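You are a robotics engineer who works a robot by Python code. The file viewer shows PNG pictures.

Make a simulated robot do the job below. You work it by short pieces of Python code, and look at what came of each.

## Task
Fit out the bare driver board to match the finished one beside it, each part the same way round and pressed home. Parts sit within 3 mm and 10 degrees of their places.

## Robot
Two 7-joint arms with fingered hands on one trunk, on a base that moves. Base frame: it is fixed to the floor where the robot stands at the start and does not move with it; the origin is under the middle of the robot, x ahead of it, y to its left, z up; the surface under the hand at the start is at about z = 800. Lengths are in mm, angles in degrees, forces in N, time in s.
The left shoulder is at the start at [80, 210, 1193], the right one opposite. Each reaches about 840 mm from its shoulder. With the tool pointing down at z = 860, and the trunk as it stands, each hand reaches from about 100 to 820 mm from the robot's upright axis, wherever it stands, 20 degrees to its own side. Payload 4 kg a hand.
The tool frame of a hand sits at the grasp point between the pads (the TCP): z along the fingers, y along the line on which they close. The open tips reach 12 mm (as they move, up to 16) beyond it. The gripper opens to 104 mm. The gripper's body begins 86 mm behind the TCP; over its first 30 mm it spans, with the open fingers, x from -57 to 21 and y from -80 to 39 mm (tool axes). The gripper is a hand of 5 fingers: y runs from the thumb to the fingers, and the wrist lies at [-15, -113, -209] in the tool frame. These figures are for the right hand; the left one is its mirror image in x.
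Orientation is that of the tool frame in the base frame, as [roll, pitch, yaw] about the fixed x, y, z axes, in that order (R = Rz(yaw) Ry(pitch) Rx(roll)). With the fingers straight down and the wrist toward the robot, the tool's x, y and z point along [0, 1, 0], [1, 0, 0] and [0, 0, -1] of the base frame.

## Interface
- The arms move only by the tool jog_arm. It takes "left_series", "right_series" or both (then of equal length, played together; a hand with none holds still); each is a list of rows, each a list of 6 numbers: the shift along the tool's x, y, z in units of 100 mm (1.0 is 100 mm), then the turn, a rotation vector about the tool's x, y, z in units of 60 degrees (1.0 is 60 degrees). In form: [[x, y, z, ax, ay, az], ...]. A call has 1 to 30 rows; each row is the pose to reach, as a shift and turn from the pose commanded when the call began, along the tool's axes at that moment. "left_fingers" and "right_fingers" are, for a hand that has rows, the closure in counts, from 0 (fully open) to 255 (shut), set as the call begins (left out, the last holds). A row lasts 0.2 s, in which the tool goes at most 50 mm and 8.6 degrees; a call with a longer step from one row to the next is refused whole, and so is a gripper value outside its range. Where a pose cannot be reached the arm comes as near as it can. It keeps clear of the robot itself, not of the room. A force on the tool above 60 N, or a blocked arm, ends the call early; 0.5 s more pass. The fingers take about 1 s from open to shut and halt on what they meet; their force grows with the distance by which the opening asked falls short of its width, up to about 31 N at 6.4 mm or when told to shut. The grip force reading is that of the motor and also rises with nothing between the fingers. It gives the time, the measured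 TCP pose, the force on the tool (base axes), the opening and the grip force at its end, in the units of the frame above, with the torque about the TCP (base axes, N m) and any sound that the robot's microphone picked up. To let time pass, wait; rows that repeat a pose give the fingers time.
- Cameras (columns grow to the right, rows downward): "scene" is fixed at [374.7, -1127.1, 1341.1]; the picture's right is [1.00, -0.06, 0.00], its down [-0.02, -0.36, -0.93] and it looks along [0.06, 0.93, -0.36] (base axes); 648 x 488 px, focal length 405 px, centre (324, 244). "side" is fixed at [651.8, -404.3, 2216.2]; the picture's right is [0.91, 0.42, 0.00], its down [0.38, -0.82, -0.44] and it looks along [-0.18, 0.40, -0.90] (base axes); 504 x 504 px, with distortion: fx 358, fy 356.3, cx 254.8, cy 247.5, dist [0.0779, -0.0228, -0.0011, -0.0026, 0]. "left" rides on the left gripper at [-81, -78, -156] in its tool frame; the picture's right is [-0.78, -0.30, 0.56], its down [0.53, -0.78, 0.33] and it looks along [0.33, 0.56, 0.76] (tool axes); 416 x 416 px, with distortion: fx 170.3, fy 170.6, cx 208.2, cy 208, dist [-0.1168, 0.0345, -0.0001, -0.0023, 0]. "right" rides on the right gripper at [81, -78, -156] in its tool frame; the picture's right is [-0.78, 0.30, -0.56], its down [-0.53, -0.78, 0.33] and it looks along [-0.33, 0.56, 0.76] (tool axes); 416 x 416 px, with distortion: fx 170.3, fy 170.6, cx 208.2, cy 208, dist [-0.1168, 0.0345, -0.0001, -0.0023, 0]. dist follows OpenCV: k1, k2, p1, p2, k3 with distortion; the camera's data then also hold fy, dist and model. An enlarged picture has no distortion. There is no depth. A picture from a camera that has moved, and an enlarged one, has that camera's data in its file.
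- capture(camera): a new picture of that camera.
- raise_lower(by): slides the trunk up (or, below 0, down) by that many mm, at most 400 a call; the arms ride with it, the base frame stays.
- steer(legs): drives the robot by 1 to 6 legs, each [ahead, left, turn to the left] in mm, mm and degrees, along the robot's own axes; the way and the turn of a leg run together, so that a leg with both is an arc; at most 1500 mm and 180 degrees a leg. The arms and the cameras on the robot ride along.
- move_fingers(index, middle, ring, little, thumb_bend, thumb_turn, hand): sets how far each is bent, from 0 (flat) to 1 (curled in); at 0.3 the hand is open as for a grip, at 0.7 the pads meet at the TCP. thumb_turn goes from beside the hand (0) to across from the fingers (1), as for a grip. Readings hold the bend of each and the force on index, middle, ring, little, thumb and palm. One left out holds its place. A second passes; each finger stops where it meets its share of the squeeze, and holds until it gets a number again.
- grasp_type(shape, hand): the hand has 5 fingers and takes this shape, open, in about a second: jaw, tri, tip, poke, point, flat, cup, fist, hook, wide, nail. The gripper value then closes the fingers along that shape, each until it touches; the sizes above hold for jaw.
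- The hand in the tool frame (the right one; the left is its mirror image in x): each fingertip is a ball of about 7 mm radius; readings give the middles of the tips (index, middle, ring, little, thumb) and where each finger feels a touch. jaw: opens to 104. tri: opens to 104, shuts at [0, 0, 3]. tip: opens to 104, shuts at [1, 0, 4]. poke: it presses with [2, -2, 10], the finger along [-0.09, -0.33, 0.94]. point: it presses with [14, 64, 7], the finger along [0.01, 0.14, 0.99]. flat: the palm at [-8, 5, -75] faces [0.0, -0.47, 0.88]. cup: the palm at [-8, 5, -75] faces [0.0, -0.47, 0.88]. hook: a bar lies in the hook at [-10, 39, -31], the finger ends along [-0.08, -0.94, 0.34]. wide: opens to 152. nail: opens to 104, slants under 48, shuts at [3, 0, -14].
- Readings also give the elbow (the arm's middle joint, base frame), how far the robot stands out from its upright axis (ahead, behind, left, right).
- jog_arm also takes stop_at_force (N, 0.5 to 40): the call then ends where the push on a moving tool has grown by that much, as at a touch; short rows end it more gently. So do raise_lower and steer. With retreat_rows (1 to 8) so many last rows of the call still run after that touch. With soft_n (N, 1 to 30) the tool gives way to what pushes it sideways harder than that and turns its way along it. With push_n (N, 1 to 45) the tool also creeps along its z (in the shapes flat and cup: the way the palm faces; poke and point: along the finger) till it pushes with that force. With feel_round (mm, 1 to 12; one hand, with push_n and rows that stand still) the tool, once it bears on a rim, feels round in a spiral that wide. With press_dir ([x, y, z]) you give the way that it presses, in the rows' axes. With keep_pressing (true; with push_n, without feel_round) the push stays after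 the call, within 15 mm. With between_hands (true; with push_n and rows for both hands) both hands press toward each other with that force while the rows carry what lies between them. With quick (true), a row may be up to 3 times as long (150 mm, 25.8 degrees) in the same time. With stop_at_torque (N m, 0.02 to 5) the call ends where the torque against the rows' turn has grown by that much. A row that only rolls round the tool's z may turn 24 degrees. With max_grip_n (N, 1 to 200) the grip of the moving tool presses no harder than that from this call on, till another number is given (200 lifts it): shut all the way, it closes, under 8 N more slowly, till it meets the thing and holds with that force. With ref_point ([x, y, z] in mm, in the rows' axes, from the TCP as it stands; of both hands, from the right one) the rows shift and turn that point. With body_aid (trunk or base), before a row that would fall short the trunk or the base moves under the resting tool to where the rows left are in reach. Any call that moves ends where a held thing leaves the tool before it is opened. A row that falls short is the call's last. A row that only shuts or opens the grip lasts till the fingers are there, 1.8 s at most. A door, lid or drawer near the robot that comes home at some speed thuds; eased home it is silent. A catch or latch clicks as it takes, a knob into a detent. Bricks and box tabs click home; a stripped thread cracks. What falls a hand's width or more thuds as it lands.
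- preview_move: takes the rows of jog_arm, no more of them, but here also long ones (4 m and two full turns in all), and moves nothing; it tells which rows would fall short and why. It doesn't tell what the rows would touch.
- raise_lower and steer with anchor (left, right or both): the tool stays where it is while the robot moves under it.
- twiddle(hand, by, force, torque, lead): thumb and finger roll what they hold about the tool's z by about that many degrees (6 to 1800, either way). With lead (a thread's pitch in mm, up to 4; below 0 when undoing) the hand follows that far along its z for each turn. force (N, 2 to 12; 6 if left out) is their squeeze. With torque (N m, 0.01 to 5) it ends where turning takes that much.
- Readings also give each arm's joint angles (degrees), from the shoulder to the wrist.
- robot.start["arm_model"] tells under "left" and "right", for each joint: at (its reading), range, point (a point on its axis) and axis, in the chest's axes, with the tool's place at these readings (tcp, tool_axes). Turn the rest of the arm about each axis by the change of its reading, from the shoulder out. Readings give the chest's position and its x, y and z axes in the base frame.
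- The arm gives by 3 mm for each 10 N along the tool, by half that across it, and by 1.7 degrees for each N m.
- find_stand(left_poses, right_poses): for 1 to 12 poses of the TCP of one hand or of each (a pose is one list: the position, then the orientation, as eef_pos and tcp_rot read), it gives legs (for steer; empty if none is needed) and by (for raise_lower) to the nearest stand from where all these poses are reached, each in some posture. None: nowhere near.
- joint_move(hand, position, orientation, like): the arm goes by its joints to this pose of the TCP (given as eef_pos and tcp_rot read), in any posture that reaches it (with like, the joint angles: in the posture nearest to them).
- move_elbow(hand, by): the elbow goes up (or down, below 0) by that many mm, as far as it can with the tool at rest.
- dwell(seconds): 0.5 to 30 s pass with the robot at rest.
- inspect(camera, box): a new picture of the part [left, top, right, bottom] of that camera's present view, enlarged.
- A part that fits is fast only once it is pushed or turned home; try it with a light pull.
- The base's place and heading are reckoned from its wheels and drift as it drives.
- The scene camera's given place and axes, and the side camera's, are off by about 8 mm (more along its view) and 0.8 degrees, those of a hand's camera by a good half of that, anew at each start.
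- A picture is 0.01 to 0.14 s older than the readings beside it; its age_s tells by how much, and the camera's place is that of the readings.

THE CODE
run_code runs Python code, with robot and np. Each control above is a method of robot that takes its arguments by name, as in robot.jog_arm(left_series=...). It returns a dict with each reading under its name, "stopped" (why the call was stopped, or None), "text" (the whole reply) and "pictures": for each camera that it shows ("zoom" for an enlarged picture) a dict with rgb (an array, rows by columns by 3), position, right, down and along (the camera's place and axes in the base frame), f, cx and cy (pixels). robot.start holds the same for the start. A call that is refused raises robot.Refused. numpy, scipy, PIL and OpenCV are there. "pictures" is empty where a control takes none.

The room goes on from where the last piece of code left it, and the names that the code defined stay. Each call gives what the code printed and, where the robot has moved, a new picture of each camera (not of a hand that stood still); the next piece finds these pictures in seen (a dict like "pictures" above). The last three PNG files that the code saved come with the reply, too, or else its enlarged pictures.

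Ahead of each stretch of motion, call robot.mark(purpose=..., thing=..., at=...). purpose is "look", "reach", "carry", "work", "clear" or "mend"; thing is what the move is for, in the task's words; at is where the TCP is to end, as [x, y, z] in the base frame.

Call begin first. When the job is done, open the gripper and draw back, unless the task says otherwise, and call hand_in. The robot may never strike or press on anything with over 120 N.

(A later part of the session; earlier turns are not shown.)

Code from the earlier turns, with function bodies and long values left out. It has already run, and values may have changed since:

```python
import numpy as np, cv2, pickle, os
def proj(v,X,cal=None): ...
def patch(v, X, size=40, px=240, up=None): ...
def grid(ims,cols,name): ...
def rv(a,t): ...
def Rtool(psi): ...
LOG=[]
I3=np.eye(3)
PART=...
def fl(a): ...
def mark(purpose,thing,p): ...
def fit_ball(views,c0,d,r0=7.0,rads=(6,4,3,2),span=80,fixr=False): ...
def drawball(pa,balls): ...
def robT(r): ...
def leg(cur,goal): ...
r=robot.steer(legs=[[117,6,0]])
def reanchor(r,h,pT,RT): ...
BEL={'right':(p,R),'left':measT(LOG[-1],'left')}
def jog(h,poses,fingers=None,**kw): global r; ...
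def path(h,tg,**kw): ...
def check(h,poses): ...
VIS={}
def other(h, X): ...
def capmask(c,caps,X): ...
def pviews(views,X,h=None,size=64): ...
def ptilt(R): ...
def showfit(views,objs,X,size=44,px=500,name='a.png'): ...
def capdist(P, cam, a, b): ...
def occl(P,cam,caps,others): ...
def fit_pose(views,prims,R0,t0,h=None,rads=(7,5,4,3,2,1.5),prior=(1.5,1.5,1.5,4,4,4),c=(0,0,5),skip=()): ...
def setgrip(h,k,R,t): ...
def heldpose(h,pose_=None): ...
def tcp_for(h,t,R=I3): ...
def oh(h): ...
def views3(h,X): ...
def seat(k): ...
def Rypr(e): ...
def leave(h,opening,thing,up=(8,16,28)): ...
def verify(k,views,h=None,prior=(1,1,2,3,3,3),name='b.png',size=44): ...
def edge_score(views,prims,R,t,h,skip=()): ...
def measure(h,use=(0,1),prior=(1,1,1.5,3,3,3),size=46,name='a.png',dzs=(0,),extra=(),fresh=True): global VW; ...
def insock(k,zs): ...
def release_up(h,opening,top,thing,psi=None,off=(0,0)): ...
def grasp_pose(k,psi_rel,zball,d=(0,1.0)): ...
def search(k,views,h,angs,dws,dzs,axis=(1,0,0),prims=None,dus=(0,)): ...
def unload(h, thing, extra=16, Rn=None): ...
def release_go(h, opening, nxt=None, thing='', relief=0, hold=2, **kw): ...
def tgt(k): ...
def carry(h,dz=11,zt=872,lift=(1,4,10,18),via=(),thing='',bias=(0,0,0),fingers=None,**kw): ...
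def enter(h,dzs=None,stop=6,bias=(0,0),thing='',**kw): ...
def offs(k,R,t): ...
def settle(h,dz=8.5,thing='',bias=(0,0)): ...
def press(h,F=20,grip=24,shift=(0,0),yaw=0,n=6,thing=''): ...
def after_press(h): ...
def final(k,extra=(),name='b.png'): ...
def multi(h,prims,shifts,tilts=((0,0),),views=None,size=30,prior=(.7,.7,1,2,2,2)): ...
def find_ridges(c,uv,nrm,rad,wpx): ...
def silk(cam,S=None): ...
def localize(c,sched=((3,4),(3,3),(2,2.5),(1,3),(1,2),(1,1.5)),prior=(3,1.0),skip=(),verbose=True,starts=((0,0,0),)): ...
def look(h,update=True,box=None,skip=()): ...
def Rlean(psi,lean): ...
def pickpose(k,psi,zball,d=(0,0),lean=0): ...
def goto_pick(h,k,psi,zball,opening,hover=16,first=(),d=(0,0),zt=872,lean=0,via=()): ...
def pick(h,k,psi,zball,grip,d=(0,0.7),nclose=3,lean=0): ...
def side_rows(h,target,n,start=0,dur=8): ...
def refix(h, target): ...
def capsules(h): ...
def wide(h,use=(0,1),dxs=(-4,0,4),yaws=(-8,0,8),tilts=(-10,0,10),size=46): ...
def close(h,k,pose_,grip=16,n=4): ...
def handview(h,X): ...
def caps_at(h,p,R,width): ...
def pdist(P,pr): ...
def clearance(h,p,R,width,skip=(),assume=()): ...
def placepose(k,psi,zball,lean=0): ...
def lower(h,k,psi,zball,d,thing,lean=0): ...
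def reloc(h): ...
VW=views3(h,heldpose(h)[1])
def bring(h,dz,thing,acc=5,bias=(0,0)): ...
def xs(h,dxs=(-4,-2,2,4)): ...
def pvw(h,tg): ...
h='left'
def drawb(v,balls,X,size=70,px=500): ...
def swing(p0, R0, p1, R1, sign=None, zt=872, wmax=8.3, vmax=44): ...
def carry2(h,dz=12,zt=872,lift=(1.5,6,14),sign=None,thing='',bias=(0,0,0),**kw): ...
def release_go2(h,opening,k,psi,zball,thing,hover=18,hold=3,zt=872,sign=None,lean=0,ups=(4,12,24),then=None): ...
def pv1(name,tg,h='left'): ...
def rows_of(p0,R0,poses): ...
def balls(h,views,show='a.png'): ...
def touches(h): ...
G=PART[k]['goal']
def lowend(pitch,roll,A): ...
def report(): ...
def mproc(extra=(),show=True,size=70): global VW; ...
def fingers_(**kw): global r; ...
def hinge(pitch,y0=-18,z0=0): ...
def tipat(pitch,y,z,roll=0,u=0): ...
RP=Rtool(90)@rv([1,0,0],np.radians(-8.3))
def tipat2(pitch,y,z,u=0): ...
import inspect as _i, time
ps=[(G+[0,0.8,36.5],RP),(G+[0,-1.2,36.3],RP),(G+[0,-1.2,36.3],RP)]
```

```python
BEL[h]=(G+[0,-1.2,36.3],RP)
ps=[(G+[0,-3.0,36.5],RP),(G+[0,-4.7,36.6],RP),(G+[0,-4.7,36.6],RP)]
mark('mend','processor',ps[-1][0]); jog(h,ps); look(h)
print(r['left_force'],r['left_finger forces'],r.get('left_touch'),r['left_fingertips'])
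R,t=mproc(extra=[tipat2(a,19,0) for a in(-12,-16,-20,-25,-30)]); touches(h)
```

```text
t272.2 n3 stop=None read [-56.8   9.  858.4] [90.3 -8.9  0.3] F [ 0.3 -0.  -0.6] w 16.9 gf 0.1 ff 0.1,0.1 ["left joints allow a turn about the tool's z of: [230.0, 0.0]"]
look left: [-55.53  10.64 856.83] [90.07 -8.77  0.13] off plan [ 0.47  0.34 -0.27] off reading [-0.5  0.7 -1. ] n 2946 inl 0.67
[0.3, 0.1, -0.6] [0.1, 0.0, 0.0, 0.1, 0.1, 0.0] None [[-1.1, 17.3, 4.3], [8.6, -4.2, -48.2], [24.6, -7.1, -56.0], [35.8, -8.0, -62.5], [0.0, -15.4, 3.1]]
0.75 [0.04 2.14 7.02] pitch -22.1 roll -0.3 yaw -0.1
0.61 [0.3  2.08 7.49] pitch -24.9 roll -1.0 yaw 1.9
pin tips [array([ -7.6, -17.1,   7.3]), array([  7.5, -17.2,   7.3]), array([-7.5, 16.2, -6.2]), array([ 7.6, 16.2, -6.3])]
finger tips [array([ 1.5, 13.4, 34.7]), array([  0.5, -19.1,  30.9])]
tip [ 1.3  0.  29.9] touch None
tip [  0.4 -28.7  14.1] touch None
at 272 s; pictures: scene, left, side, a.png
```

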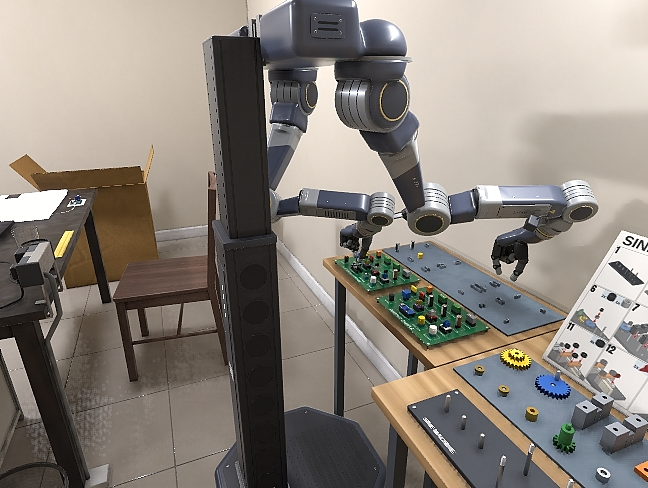

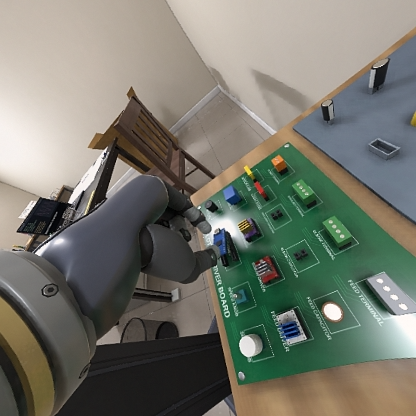

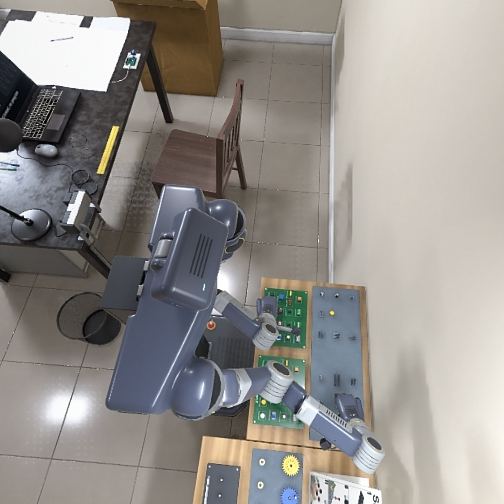

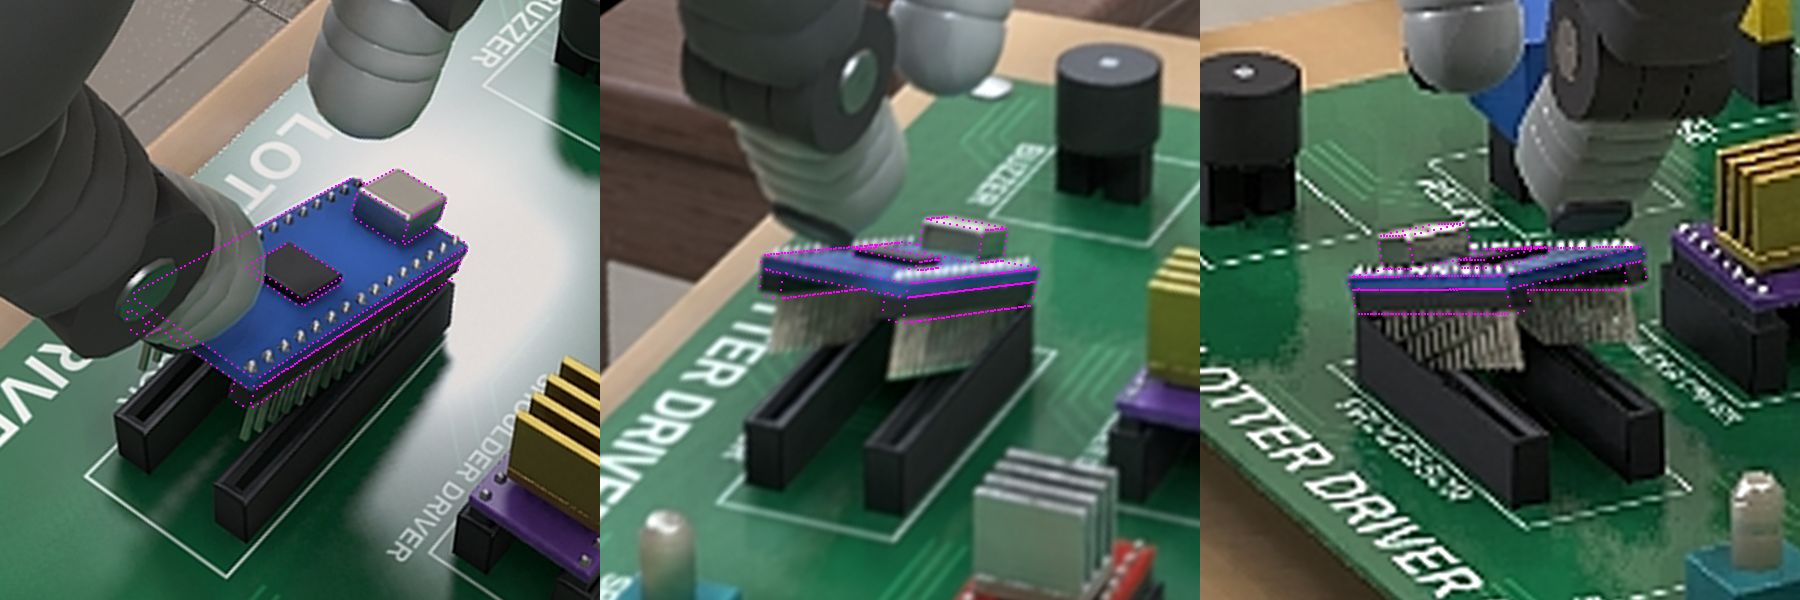

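```python
for q in LOG:
    for hh in('left','right'):
        tc=q.get(hh+'_touch')
        if not tc: continue
        for i in(0,4):
            if tc[i] is not None and tc[i][2]-q[hh+'_fingertips'][i][2]>5.5:
                print(q['time'],hh,i,q[hh+'_fingertips'][i],np.round(np.array(tc[i])-q[hh+'_fingertips'][i],1),q[hh+'_finger forces'][i])
p,Rt=VIS[h]; tips=np.array(LOG[-1]['left_fingertips'])
ims=[]
for i in(0,4):
    c=p+Rt@tips[i]
    for v in VW:
        pv_=patch(v,c+[0,0,-3],28,420); im=pv_['rgb'].copy()
        for dz in range(0,12,2):
            uv=proj(pv_,c+[0,0,-dz]); cv2.circle(im,tuple(int(a) for a in uv),2,(255,0,255),-1)
        ims.append(im)
grid(ims,3,'a.png')
```

```text
38.2 right 0 [1.5, 6.3, 2.3] [-3.3 -0.3  6.8] 16.8
38.2 right 4 [0.2, -7.5, 0.9] [-3.8 -1.8  8.2] 7.8
40.4 right 0 [2.2, 6.8, 2.8] [-4.4  0.9  7.7] 10.4
40.4 right 4 [0.2, -7.5, 0.9] [-6.8 -1.6  7.5] 9.8
41.3 right 0 [2.2, 6.8, 2.8] [-2.6 -1.   7.5] 18.4
41.3 right 4 [0.7, -8.0, 1.2] [-6.3 -2.1  7.8] 10.1
42.8 right 0 [2.2, 6.8, 2.8] [-5.3 -1.9  7.5] 10.4
42.8 right 4 [0.4, -6.6, 1.5] [-4.3 -1.2  8. ] 14.3
44.4 right 0 [2.2, 6.8, 2.8] [-3.8 -0.2  6.2] 14.8
44.4 right 4 [0.4, -6.6, 1.5] [-4.2 -1.6  7.4] 33.9
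50.2 right 0 [-0.4, 18.3, 4.0] [3.5 1.3 8. ] 0.5
50.2 right 4 [-0.3, -19.5, 3.4] [ 4.2 -2.9  8.6] 2.3
66.2 right 0 [-0.2, 18.3, 4.2] [2.7 1.1 8.2] 0.6
269.2 left 4 [0.4, -15.9, 2.4] [ 2.1 -1.7  8.5] 4.0
270.5 left 4 [0.0, -13.6, 2.3] [ 3.4 -2.4  9. ] 5.5
271.1 left 4 [-0.4, -12.0, 1.9] [ 3.4 -1.8  9.2] 2.0
at 272 s; pictures: a.png
```

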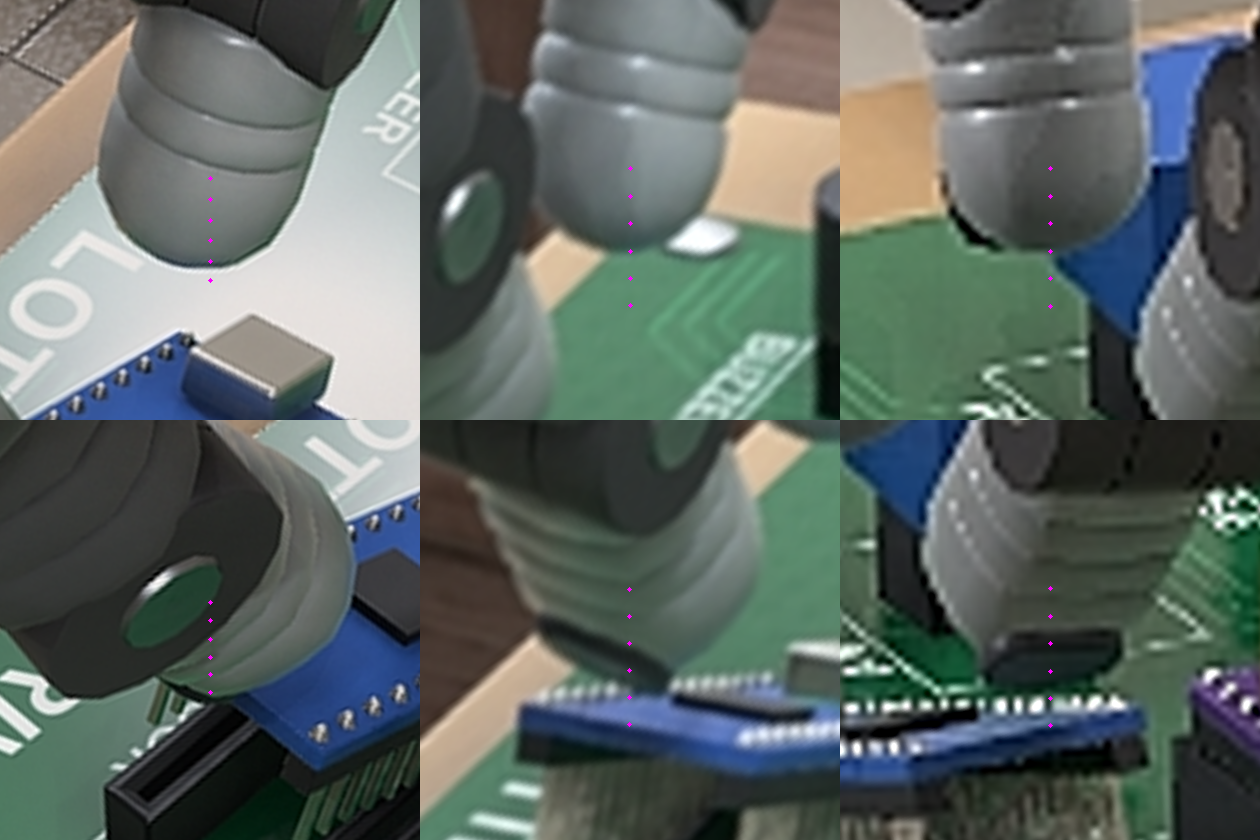

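```python
RQ=Rtool(90)@rv([1,0,0],np.radians(-4.5)); RM=Rtool(90)@rv([1,0,0],np.radians(-6.0))
print(np.round(RQ@[0,-17.7,11.9],2),np.round(RQ@[0,18.5,12.4],2),np.round(RP@[0,-17.7,11.9],2))
u0=0.0
ps=[(G+[0.3,-1.0,36.3],RM),(G+[u0,3.5,34.8],RQ),(G+[u0,4.8,32.5],RQ),(G+[u0,4.8,30.85],RQ),(G+[u0,3.2,28.95],RQ),(G+[u0,1.8,27.05],RQ)]
mark('mend','processor',ps[-1][0]); jog(h,ps,stop_at_force=3); look(h,update=False)
print(r['left_force'],r['left_finger forces'],r.get('left_touch'),r['left_fingertips'])
def midat(pitch,y,z):
    Rp=rv([1,0,0],np.radians(pitch)); return Rp,G+[0,y,z]-Rp@[0,0,-7]
R,t=mproc(extra=[midat(a,-0.3,-0.2) for a in(-4,-8,-12,-16,-20)]); touches(h)
```

```text
[ -0.   -16.71 -13.25] [  0.    19.42 -10.91] [ -0.   -15.8  -14.33]
t273.7 n6 stop=None read [-57.1  15.2 850.2] [90.3 -4.4  0.1] F [-0.1  0.3 -0.3] w 17.8 gf 0.0 ff 0.1,0.1 ["left joints allow a turn about the tool's z of: [170.0, 0.0]"]
look left: [-56.52  17.1  848.32] [90.14 -4.29 -0.08] off plan [-0.52  0.3   0.77] off reading [-1.1  0.9 -1.3] n 2896 inl 0.66
[-0.2, 0.3, -0.3] [0.1, 0.1, 0.0, 0.0, 0.1, 0.0] None [[0.0, 16.2, 4.0], [8.6, -4.3, -46.9], [24.6, -7.1, -56.0], [36.2, -7.8, -63.0], [0.2, -16.6, 3.2]]
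0.72 [0.12 0.61 7.61] pitch -8.7 roll 0.2 yaw 0.0
0.71 [0.14 0.66 7.6 ] pitch -8.6 roll 0.3 yaw -0.0
pin tips [array([ -7.4, -18.2,   3.4]), array([  7.7, -18.2,   3.4]), array([-7.4, 17.3, -2.1]), array([ 7.7, 17.4, -2. ])]
finger tips [array([-0.6, 18.6, 25. ]), array([ -0.7, -14.2,  23.4])]
tip [-0.6 15.1 19.9] touch None
tip [ -0.8 -17.   13.4] touch None
at 274 s; pictures: scene, left, side, a.png
```

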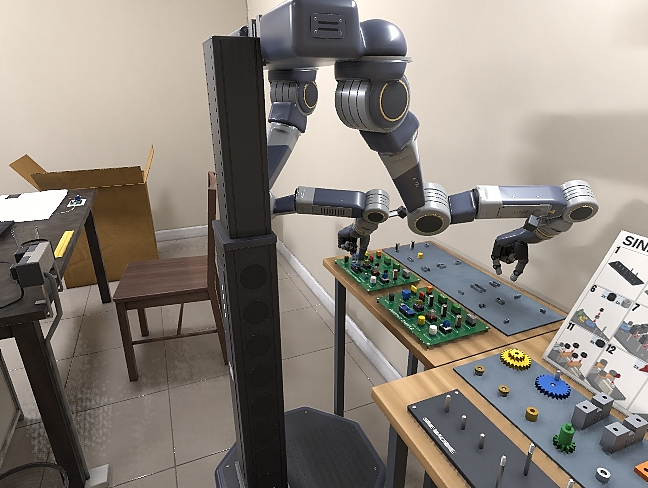

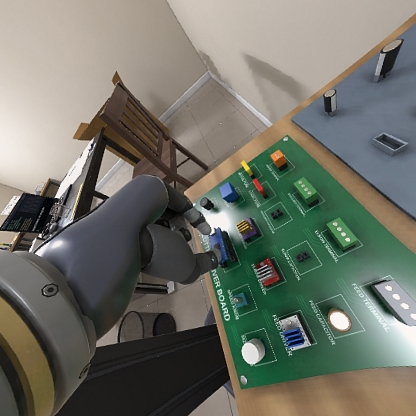

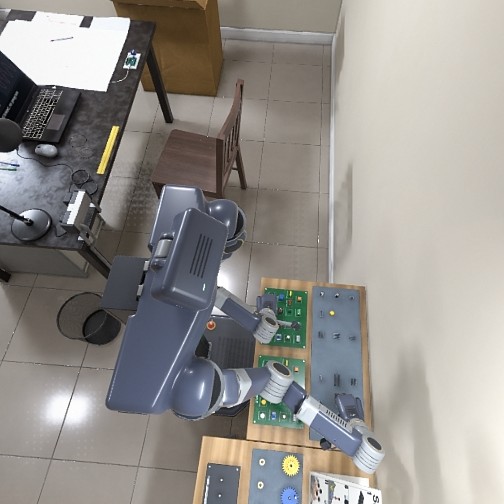

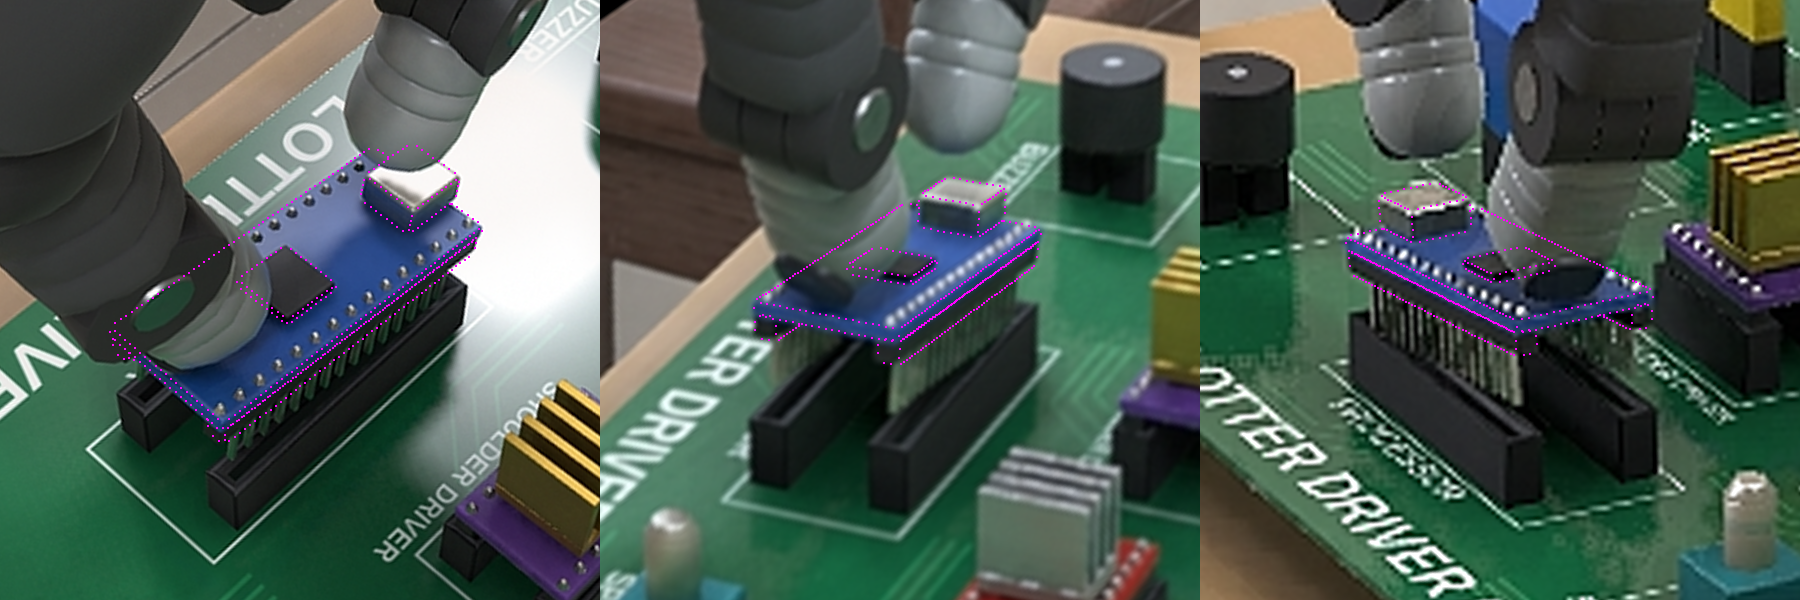

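```python
bs=balls(h,VW)
R,t=heldpose(h)
for b in bs: print('in part',(R.T@(b-t)).round(2))
p,Rt=VIS[h]; tips=np.array(LOG[-1]['left_fingertips'])
ims=[]
for i,off in((0,[0,1.2,8.1]),(4,[0,-2.3,8.7])):
    c=p+Rt@tips[i]
    for v in VW:
        pv_=patch(v,c+[0,0,-6],28,500); im=pv_['rgb'].copy()
        for dx in(-4,-2,0,2,4):
            uv=proj(pv_,c+Rt@(np.array(off)+[dx,0,0])); cv2.circle(im,tuple(int(a) for a in uv),2,(255,0,255),-1)
        ims.append(im)
grid(ims,3,'a.png')
```

```text
ball [-56.31  32.96 846.73] tool [-0.25 15.7   2.77] [ 0.  16.2  4. ]
ball [-56.62   1.14 844.28] tool [  0.14 -16.22   2.83] [  0.2 -16.6   3.2]
in part [-0.36 14.34 21.04]
in part [ -0.71 -16.75  13.81]
at 274 s; pictures: a.png
```

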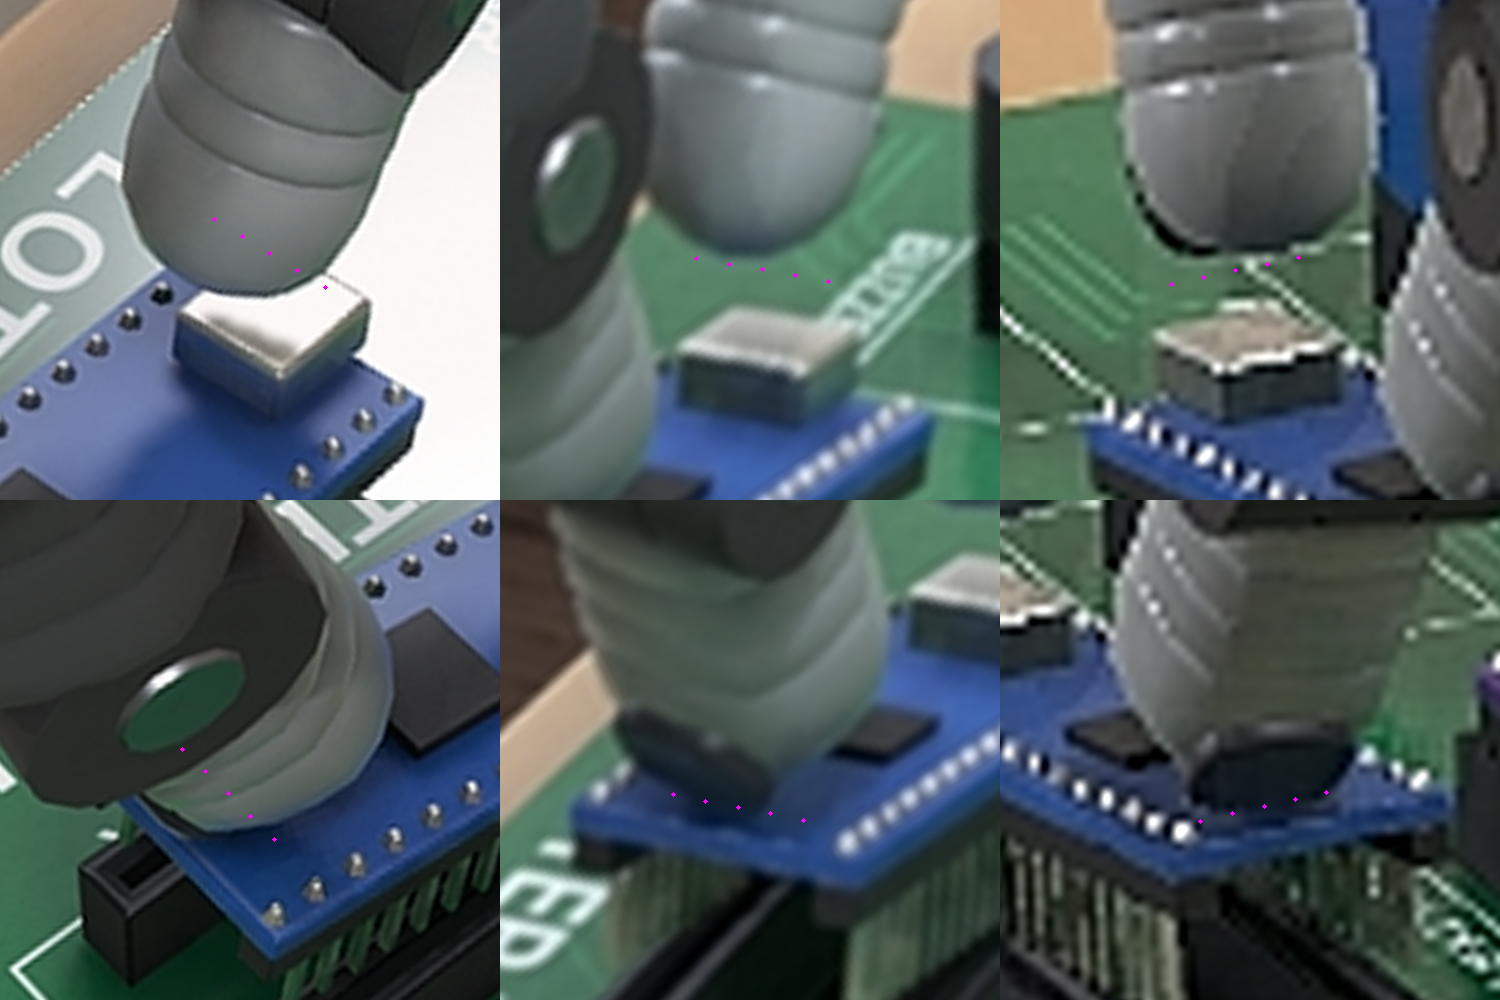

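```python
BEL[h]=VIS[h]
R,t=heldpose(h); p,Rt=VIS[h]
nail=np.array([0.2,-18.9,11.9]); c=R.T@(p+Rt@nail-t); print('thumb nail in part',c.round(2))
c[2]=4.5+ (c[2]-4.5)
def toolfor(th,dz,trel=5.0,my=0.0,u=0.2):
    Rp=rv([1,0,0],np.radians(-th)); tp=G+[u,my+7*np.sin(np.radians(th)),dz]
    Rt_=rv([1,0,0],np.radians(trel-th))@Rtool(90)
    return tp+Rp@c-Rt_@nail, Rt_
print('now',(toolfor(8.7,7.6,13.0,-0.45,0.12)[0]-p).round(2),ptilt(toolfor(8.7,7.6,13.0)[1]@Rt.T).round(2))
ps=[toolfor(8.2,7.6,10,-0.3),toolfor(7.5,7.6,7,-0.1),toolfor(6.5,7.3,5,0.1),toolfor(6,6.3,5,0.2),toolfor(5.5,5.2,5,0.3),toolfor(5,4.2,5,0.3)]
for a,b in ps: print((a-G).round(2))
mark('work','processor',ps[-1][0]); jog(h,ps,stop_at_force=6); look(h,update=False)
print(r['left_force'],r['left_finger forces'],r.get('left_touch'),r['left_fingertips'])
R,t=mproc(extra=[midat(a,0,z) for a in(0,-3,-6) for z in(0,-1.5)]); touches(h)
```

```text
thumb nail in part [ -0.78 -17.32   4.36]
now [0.06 0.   0.  ] [-0.14  0.01  0.08]
[-0.38  2.69 26.88]
[-0.38  3.21 25.92]
[-0.38  3.38 25.  ]
[-0.38  3.26 24.02]
[-0.38  3.15 22.94]
[-0.38  2.93 21.96]
t275.4 n6 stop=None read [-57.   17.1 844.8] [89.9 -0.1  0.1] F [ 0.2 -0.3  6.1] w 17.7 gf 0.0 ff 2.7,3.3 ["left joints allow a turn about the tool's z of: [160.0, 0.0]"]
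look left: [-56.37  17.39 843.89] [89.73  0.02 -0.06] off plan [ 0.02 -0.54  1.43] off reading [-1.1 -0.7 -0.3] n 2874 inl 0.66
[0.3, -0.2, 6.1] [2.7, 0.0, 0.0, 0.0, 3.3, 0.0] [[-3.4, 18.4, 12.1], None, None, None, [-4.0, -19.5, 12.4]] [[0.0, 16.2, 4.0], [8.6, -4.3, -46.9], [24.6, -7.1, -56.0], [36.2, -7.8, -63.0], [0.2, -16.6, 3.2]]
0.67 [0.39 0.12 5.73] pitch -6.7 roll -1.4 yaw 0.8
0.67 [0.45 0.15 5.81] pitch -6.5 roll -1.1 yaw 0.8
pin tips [array([ -7.1, -18.7,   1.1]), array([  8. , -18.5,   0.7]), array([-7.6, 17.1, -3.1]), array([ 7.5, 17.3, -3.5])]
finger tips [array([-0.3, 18.6, 19.4]), array([ -0.6, -14.2,  20.2])]
tip [-0.8 16.7 15.7] touch [ 2.9 19.8  8. ]
tip [ -1.6 -15.9  12.6] touch [  2.8 -17.8   3.3]
at 276 s; pictures: scene, left, side, a.png
```

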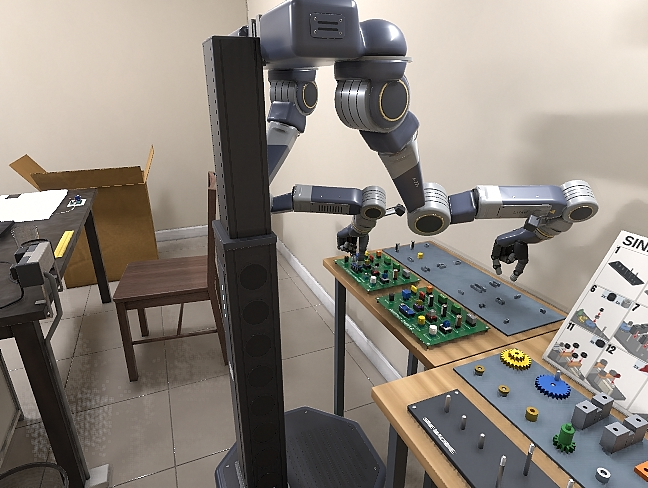

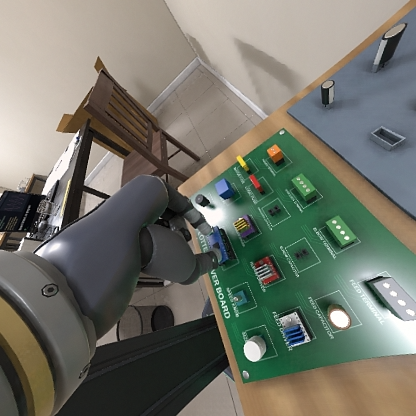

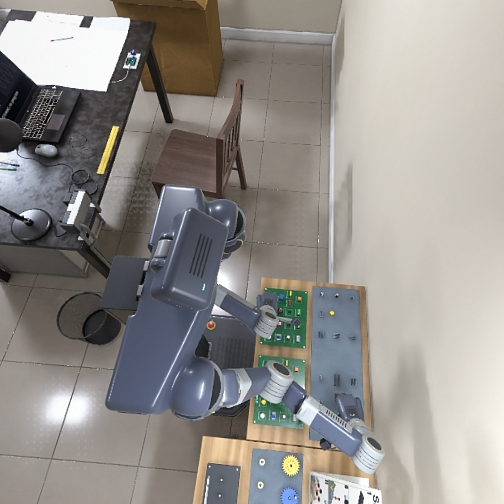

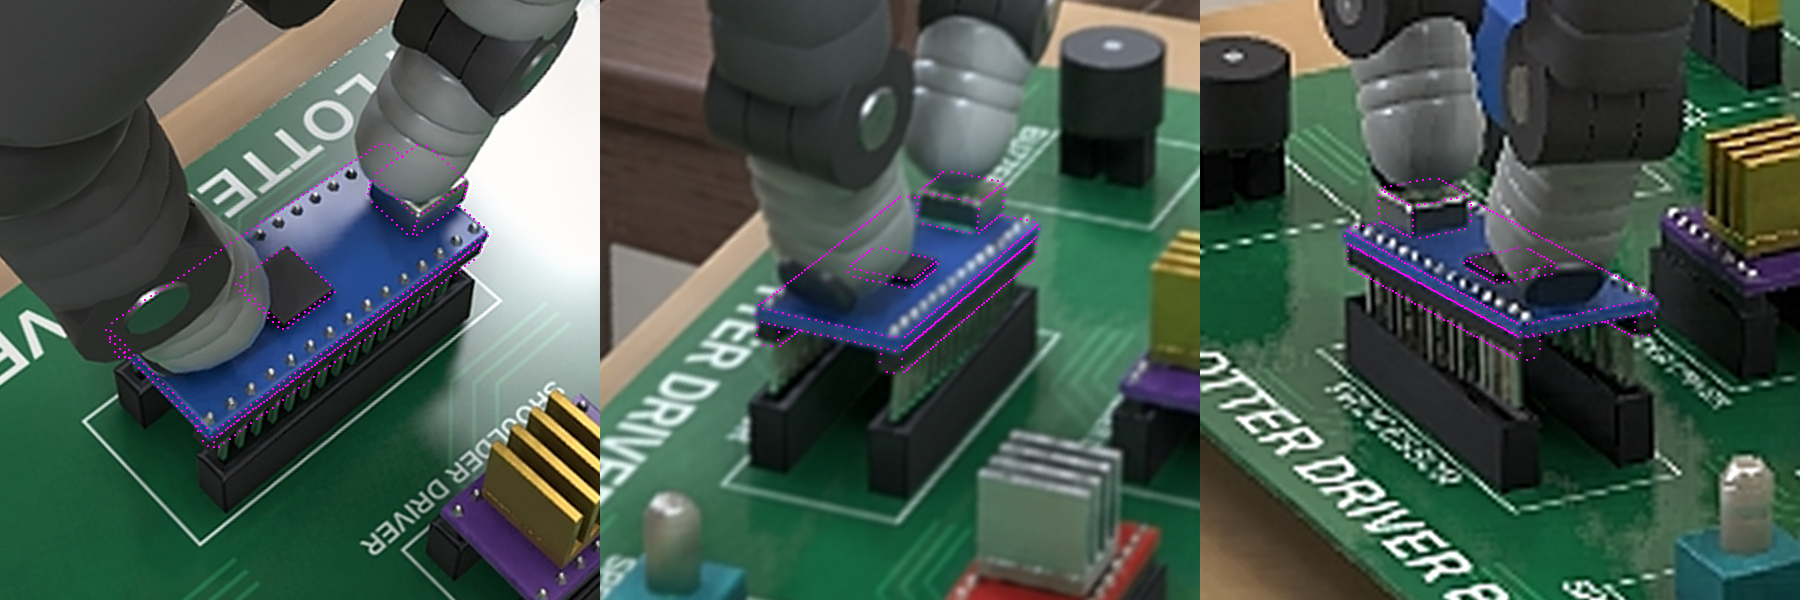

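```python
p0,R0=BEL[h]; piv=G+[0,0.15,5.75-1.43]
def lev(a,dy,dz,du=0):
    Q=rv([1,0,0],np.radians(a)); return piv+Q@(p0-piv)+[du,dy,dz],Q@R0
ps=[lev(1.5,0.4,0,-0.1),lev(3.2,0.7,-0.3,-0.2),lev(4.8,0.8,-0.8,-0.3),lev(6.2,0.8,-1.4,-0.3)]
for a,b in ps: print((a-G).round(2))
mark('work','processor',ps[-1][0]); jog(h,ps,stop_at_force=6); look(h,update=False)
print(r['left_force'],r['left_finger forces'],r.get('left_touch'),r['left_fingertips'],r.get('heard'))
R,t=mproc(extra=[midat(a,0,z) for a in(0,-3) for z in(-1,-2.5)]); touches(h)
```

```text
[-0.48  2.87 22.02]
[-0.58  2.64 21.79]
[-0.68  2.25 21.33]
[-0.68  1.81 20.76]
t276.8 n4 stop=None read [-57.3  14.6 844.4] [90.1 -6.   0. ] F [ 0.8 -2.   5.7] w 19.8 gf 0.0 ff 1.0,5.0 ["left joints allow a turn about the tool's z of: [240.0, 0.0]"]
look left: [-55.81  15.91 843.38] [89.91 -6.05 -0.18] off plan [ 0.87 -0.9   2.12] off reading [-0.2  0.3 -0.4] n 2801 inl 0.67
[1.4, -1.6, 5.7] [1.0, 0.0, 0.1, 0.1, 5.0, 0.1] [[-2.5, 18.4, 12.1], None, None, None, [-2.7, -21.4, 11.5]] [[0.0, 16.2, 4.0], [8.6, -4.3, -46.9], [24.6, -7.1, -56.0], [36.2, -7.8, -63.0], [0.0, -17.2, 2.8]] None
0.69 [ 0.35 -0.39  5.4 ] pitch 0.4 roll -2.1 yaw 0.7
0.69 [ 0.35 -0.39  5.4 ] pitch 0.4 roll -2.1 yaw 0.7
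pin tips [array([ -7.2, -18.4,  -1.4]), array([  7.8, -18.3,  -2. ]), array([-7.7, 17.6, -1.2]), array([ 7.4, 17.7, -1.8])]
finger tips [array([ 0.2, 17.4, 20.6]), array([  0.2, -15.9,  18.3])]
tip [-0.5 17.9 15.1] touch [ 2.4 20.9  7.4]
tip [ -0.8 -15.4  13. ] touch [  2.2 -18.8   4. ]
at 277 s; pictures: scene, left, side, a.png
```

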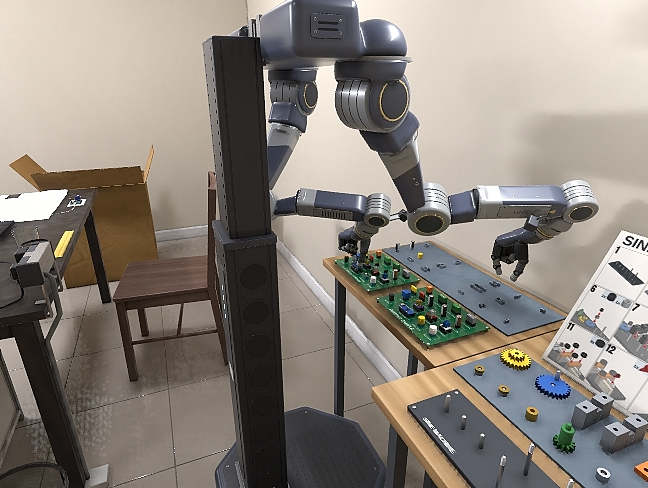

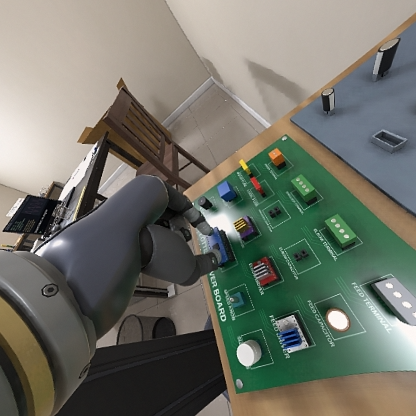

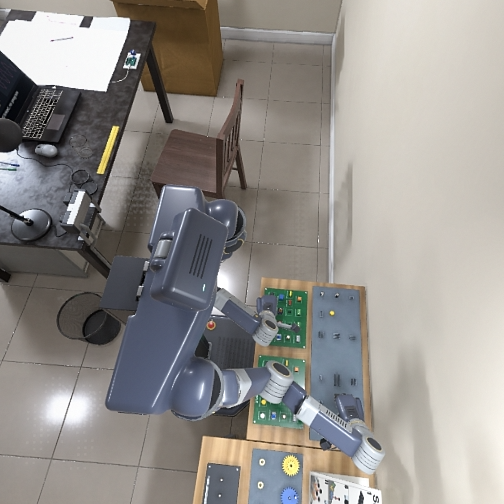

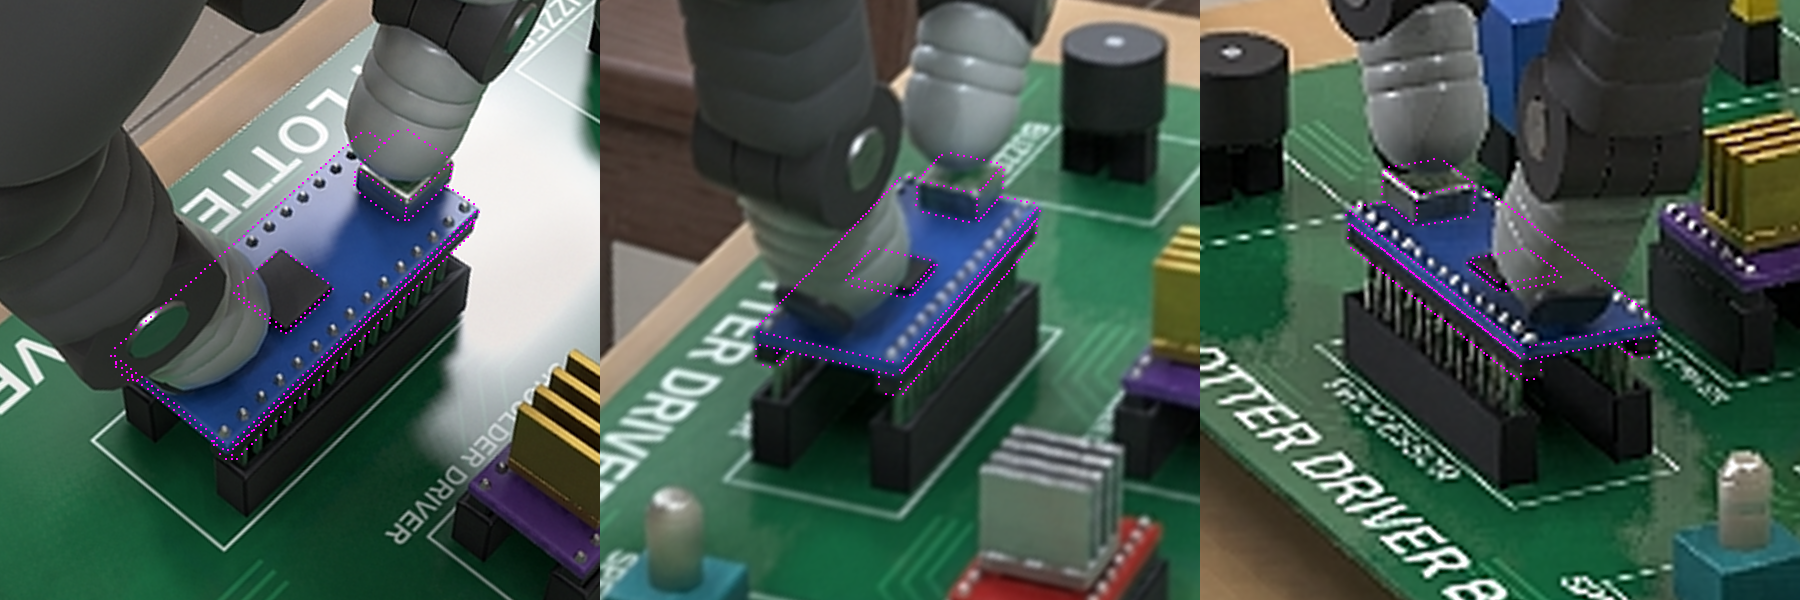

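```python
ims=[]
for X in (G+[7.55,-17,0],G+[-7.55,-17,0],G+[7.55,17,0]):
    for v in VW: ims.append(patch(v,X,16,420))
grid(ims,3,'a.png')
```

```text
at 277 s; pictures: a.png
```

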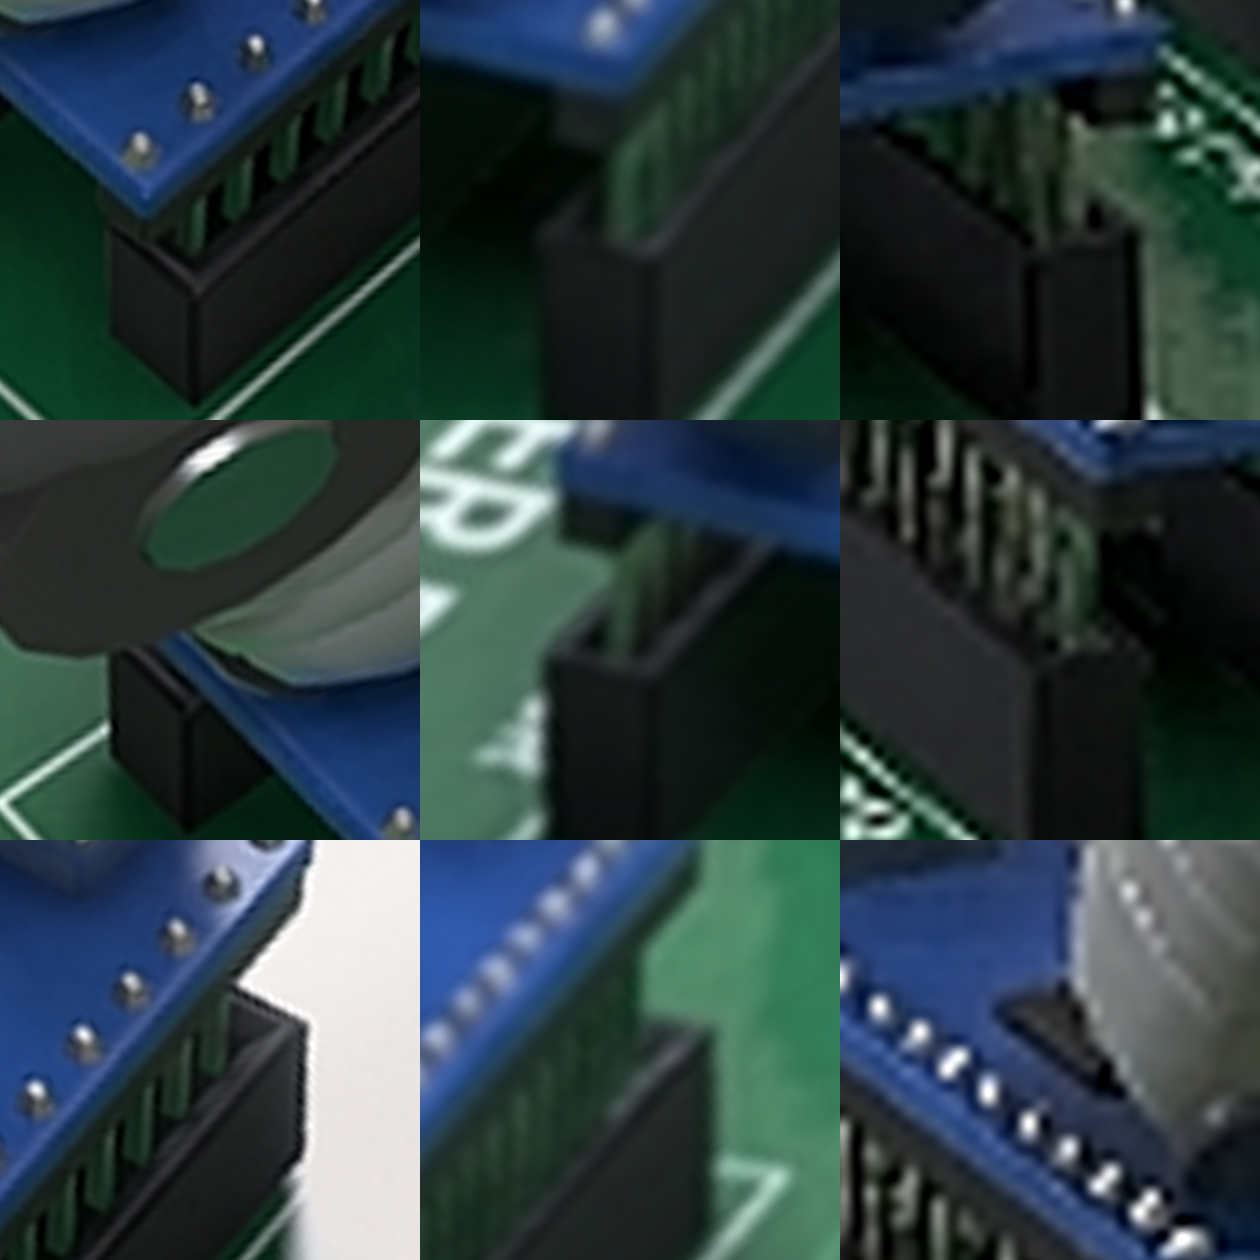

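```python
p0,R0=BEL[h]; Q=rv([1,0,0],np.radians(-0.7)); piv=G+[0,0,5.4-2.1]
p2=piv+Q@(p0-piv)+[-0.7,0.6,0]; R2=Q@R0
mark('work','processor',VIS[h][0]-[0,0,5.5])
jog(h,[(p2,R2)]*7,push_n=22,press_dir=fl(R0.T@[0,0,-1])); look(h,update=False)
print(r['left_force'],r['left_finger forces'],r.get('left_touch'),r['left_fingertips'],r.get('heard'))
R,t=mproc(extra=[(I3,G+[0,0,z]) for z in(0,1.5,3)]); touches(h)
```

```text
t278.8 n7 stop=None read [-55.5  11.5 838.7] [89.9 -5.5 -0.6] F [-0.2 -7.7 26.7] w 13.8 gf 0.0 ff 13.7,19.5 ["left joints allow a turn about the tool's z of: [170.0, 0.0]"]
look left: [-55.88  14.38 838.19] [89.78 -5.28 -0.67] off plan [ 1.5  -3.24 -3.04] off reading [-2.1  1.9  0.1] n 2783 inl 0.67
[2.3, -7.4, 26.7] [13.7, 0.0, 0.0, 0.0, 19.5, 0.1] [[-3.2, 12.5, 9.6], None, None, None, [-3.1, -19.4, 12.3]] [[-0.6, 10.6, 3.1], [8.6, -4.3, -46.9], [25.4, -6.1, -55.5], [36.2, -7.8, -63.0], [0.1, -15.8, 3.3]] None
0.74 [ 0.27 -0.01  1.28] pitch 3.7 roll -2.5 yaw -0.0
0.67 [ 0.31 -0.1   1.41] pitch 3.6 roll -1.8 yaw -0.9
pin tips [array([ -7.6, -17.5,  -6.5]), array([  7.5, -17.5,  -7.2]), array([-7.6, 18.4, -4.2]), array([ 7.5, 18.4, -4.9])]
finger tips [array([ 0.8, 10.2, 15.6]), array([ -0. , -16. ,  12.9])]
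tip [-0.1 11.1 13.6] touch [ 2.9 13.2  7.3]
tip [ -0.8 -15.3  12.7] touch [  2.9 -18.6   3.8]
at 279 s; pictures: scene, left, side, a.png
```

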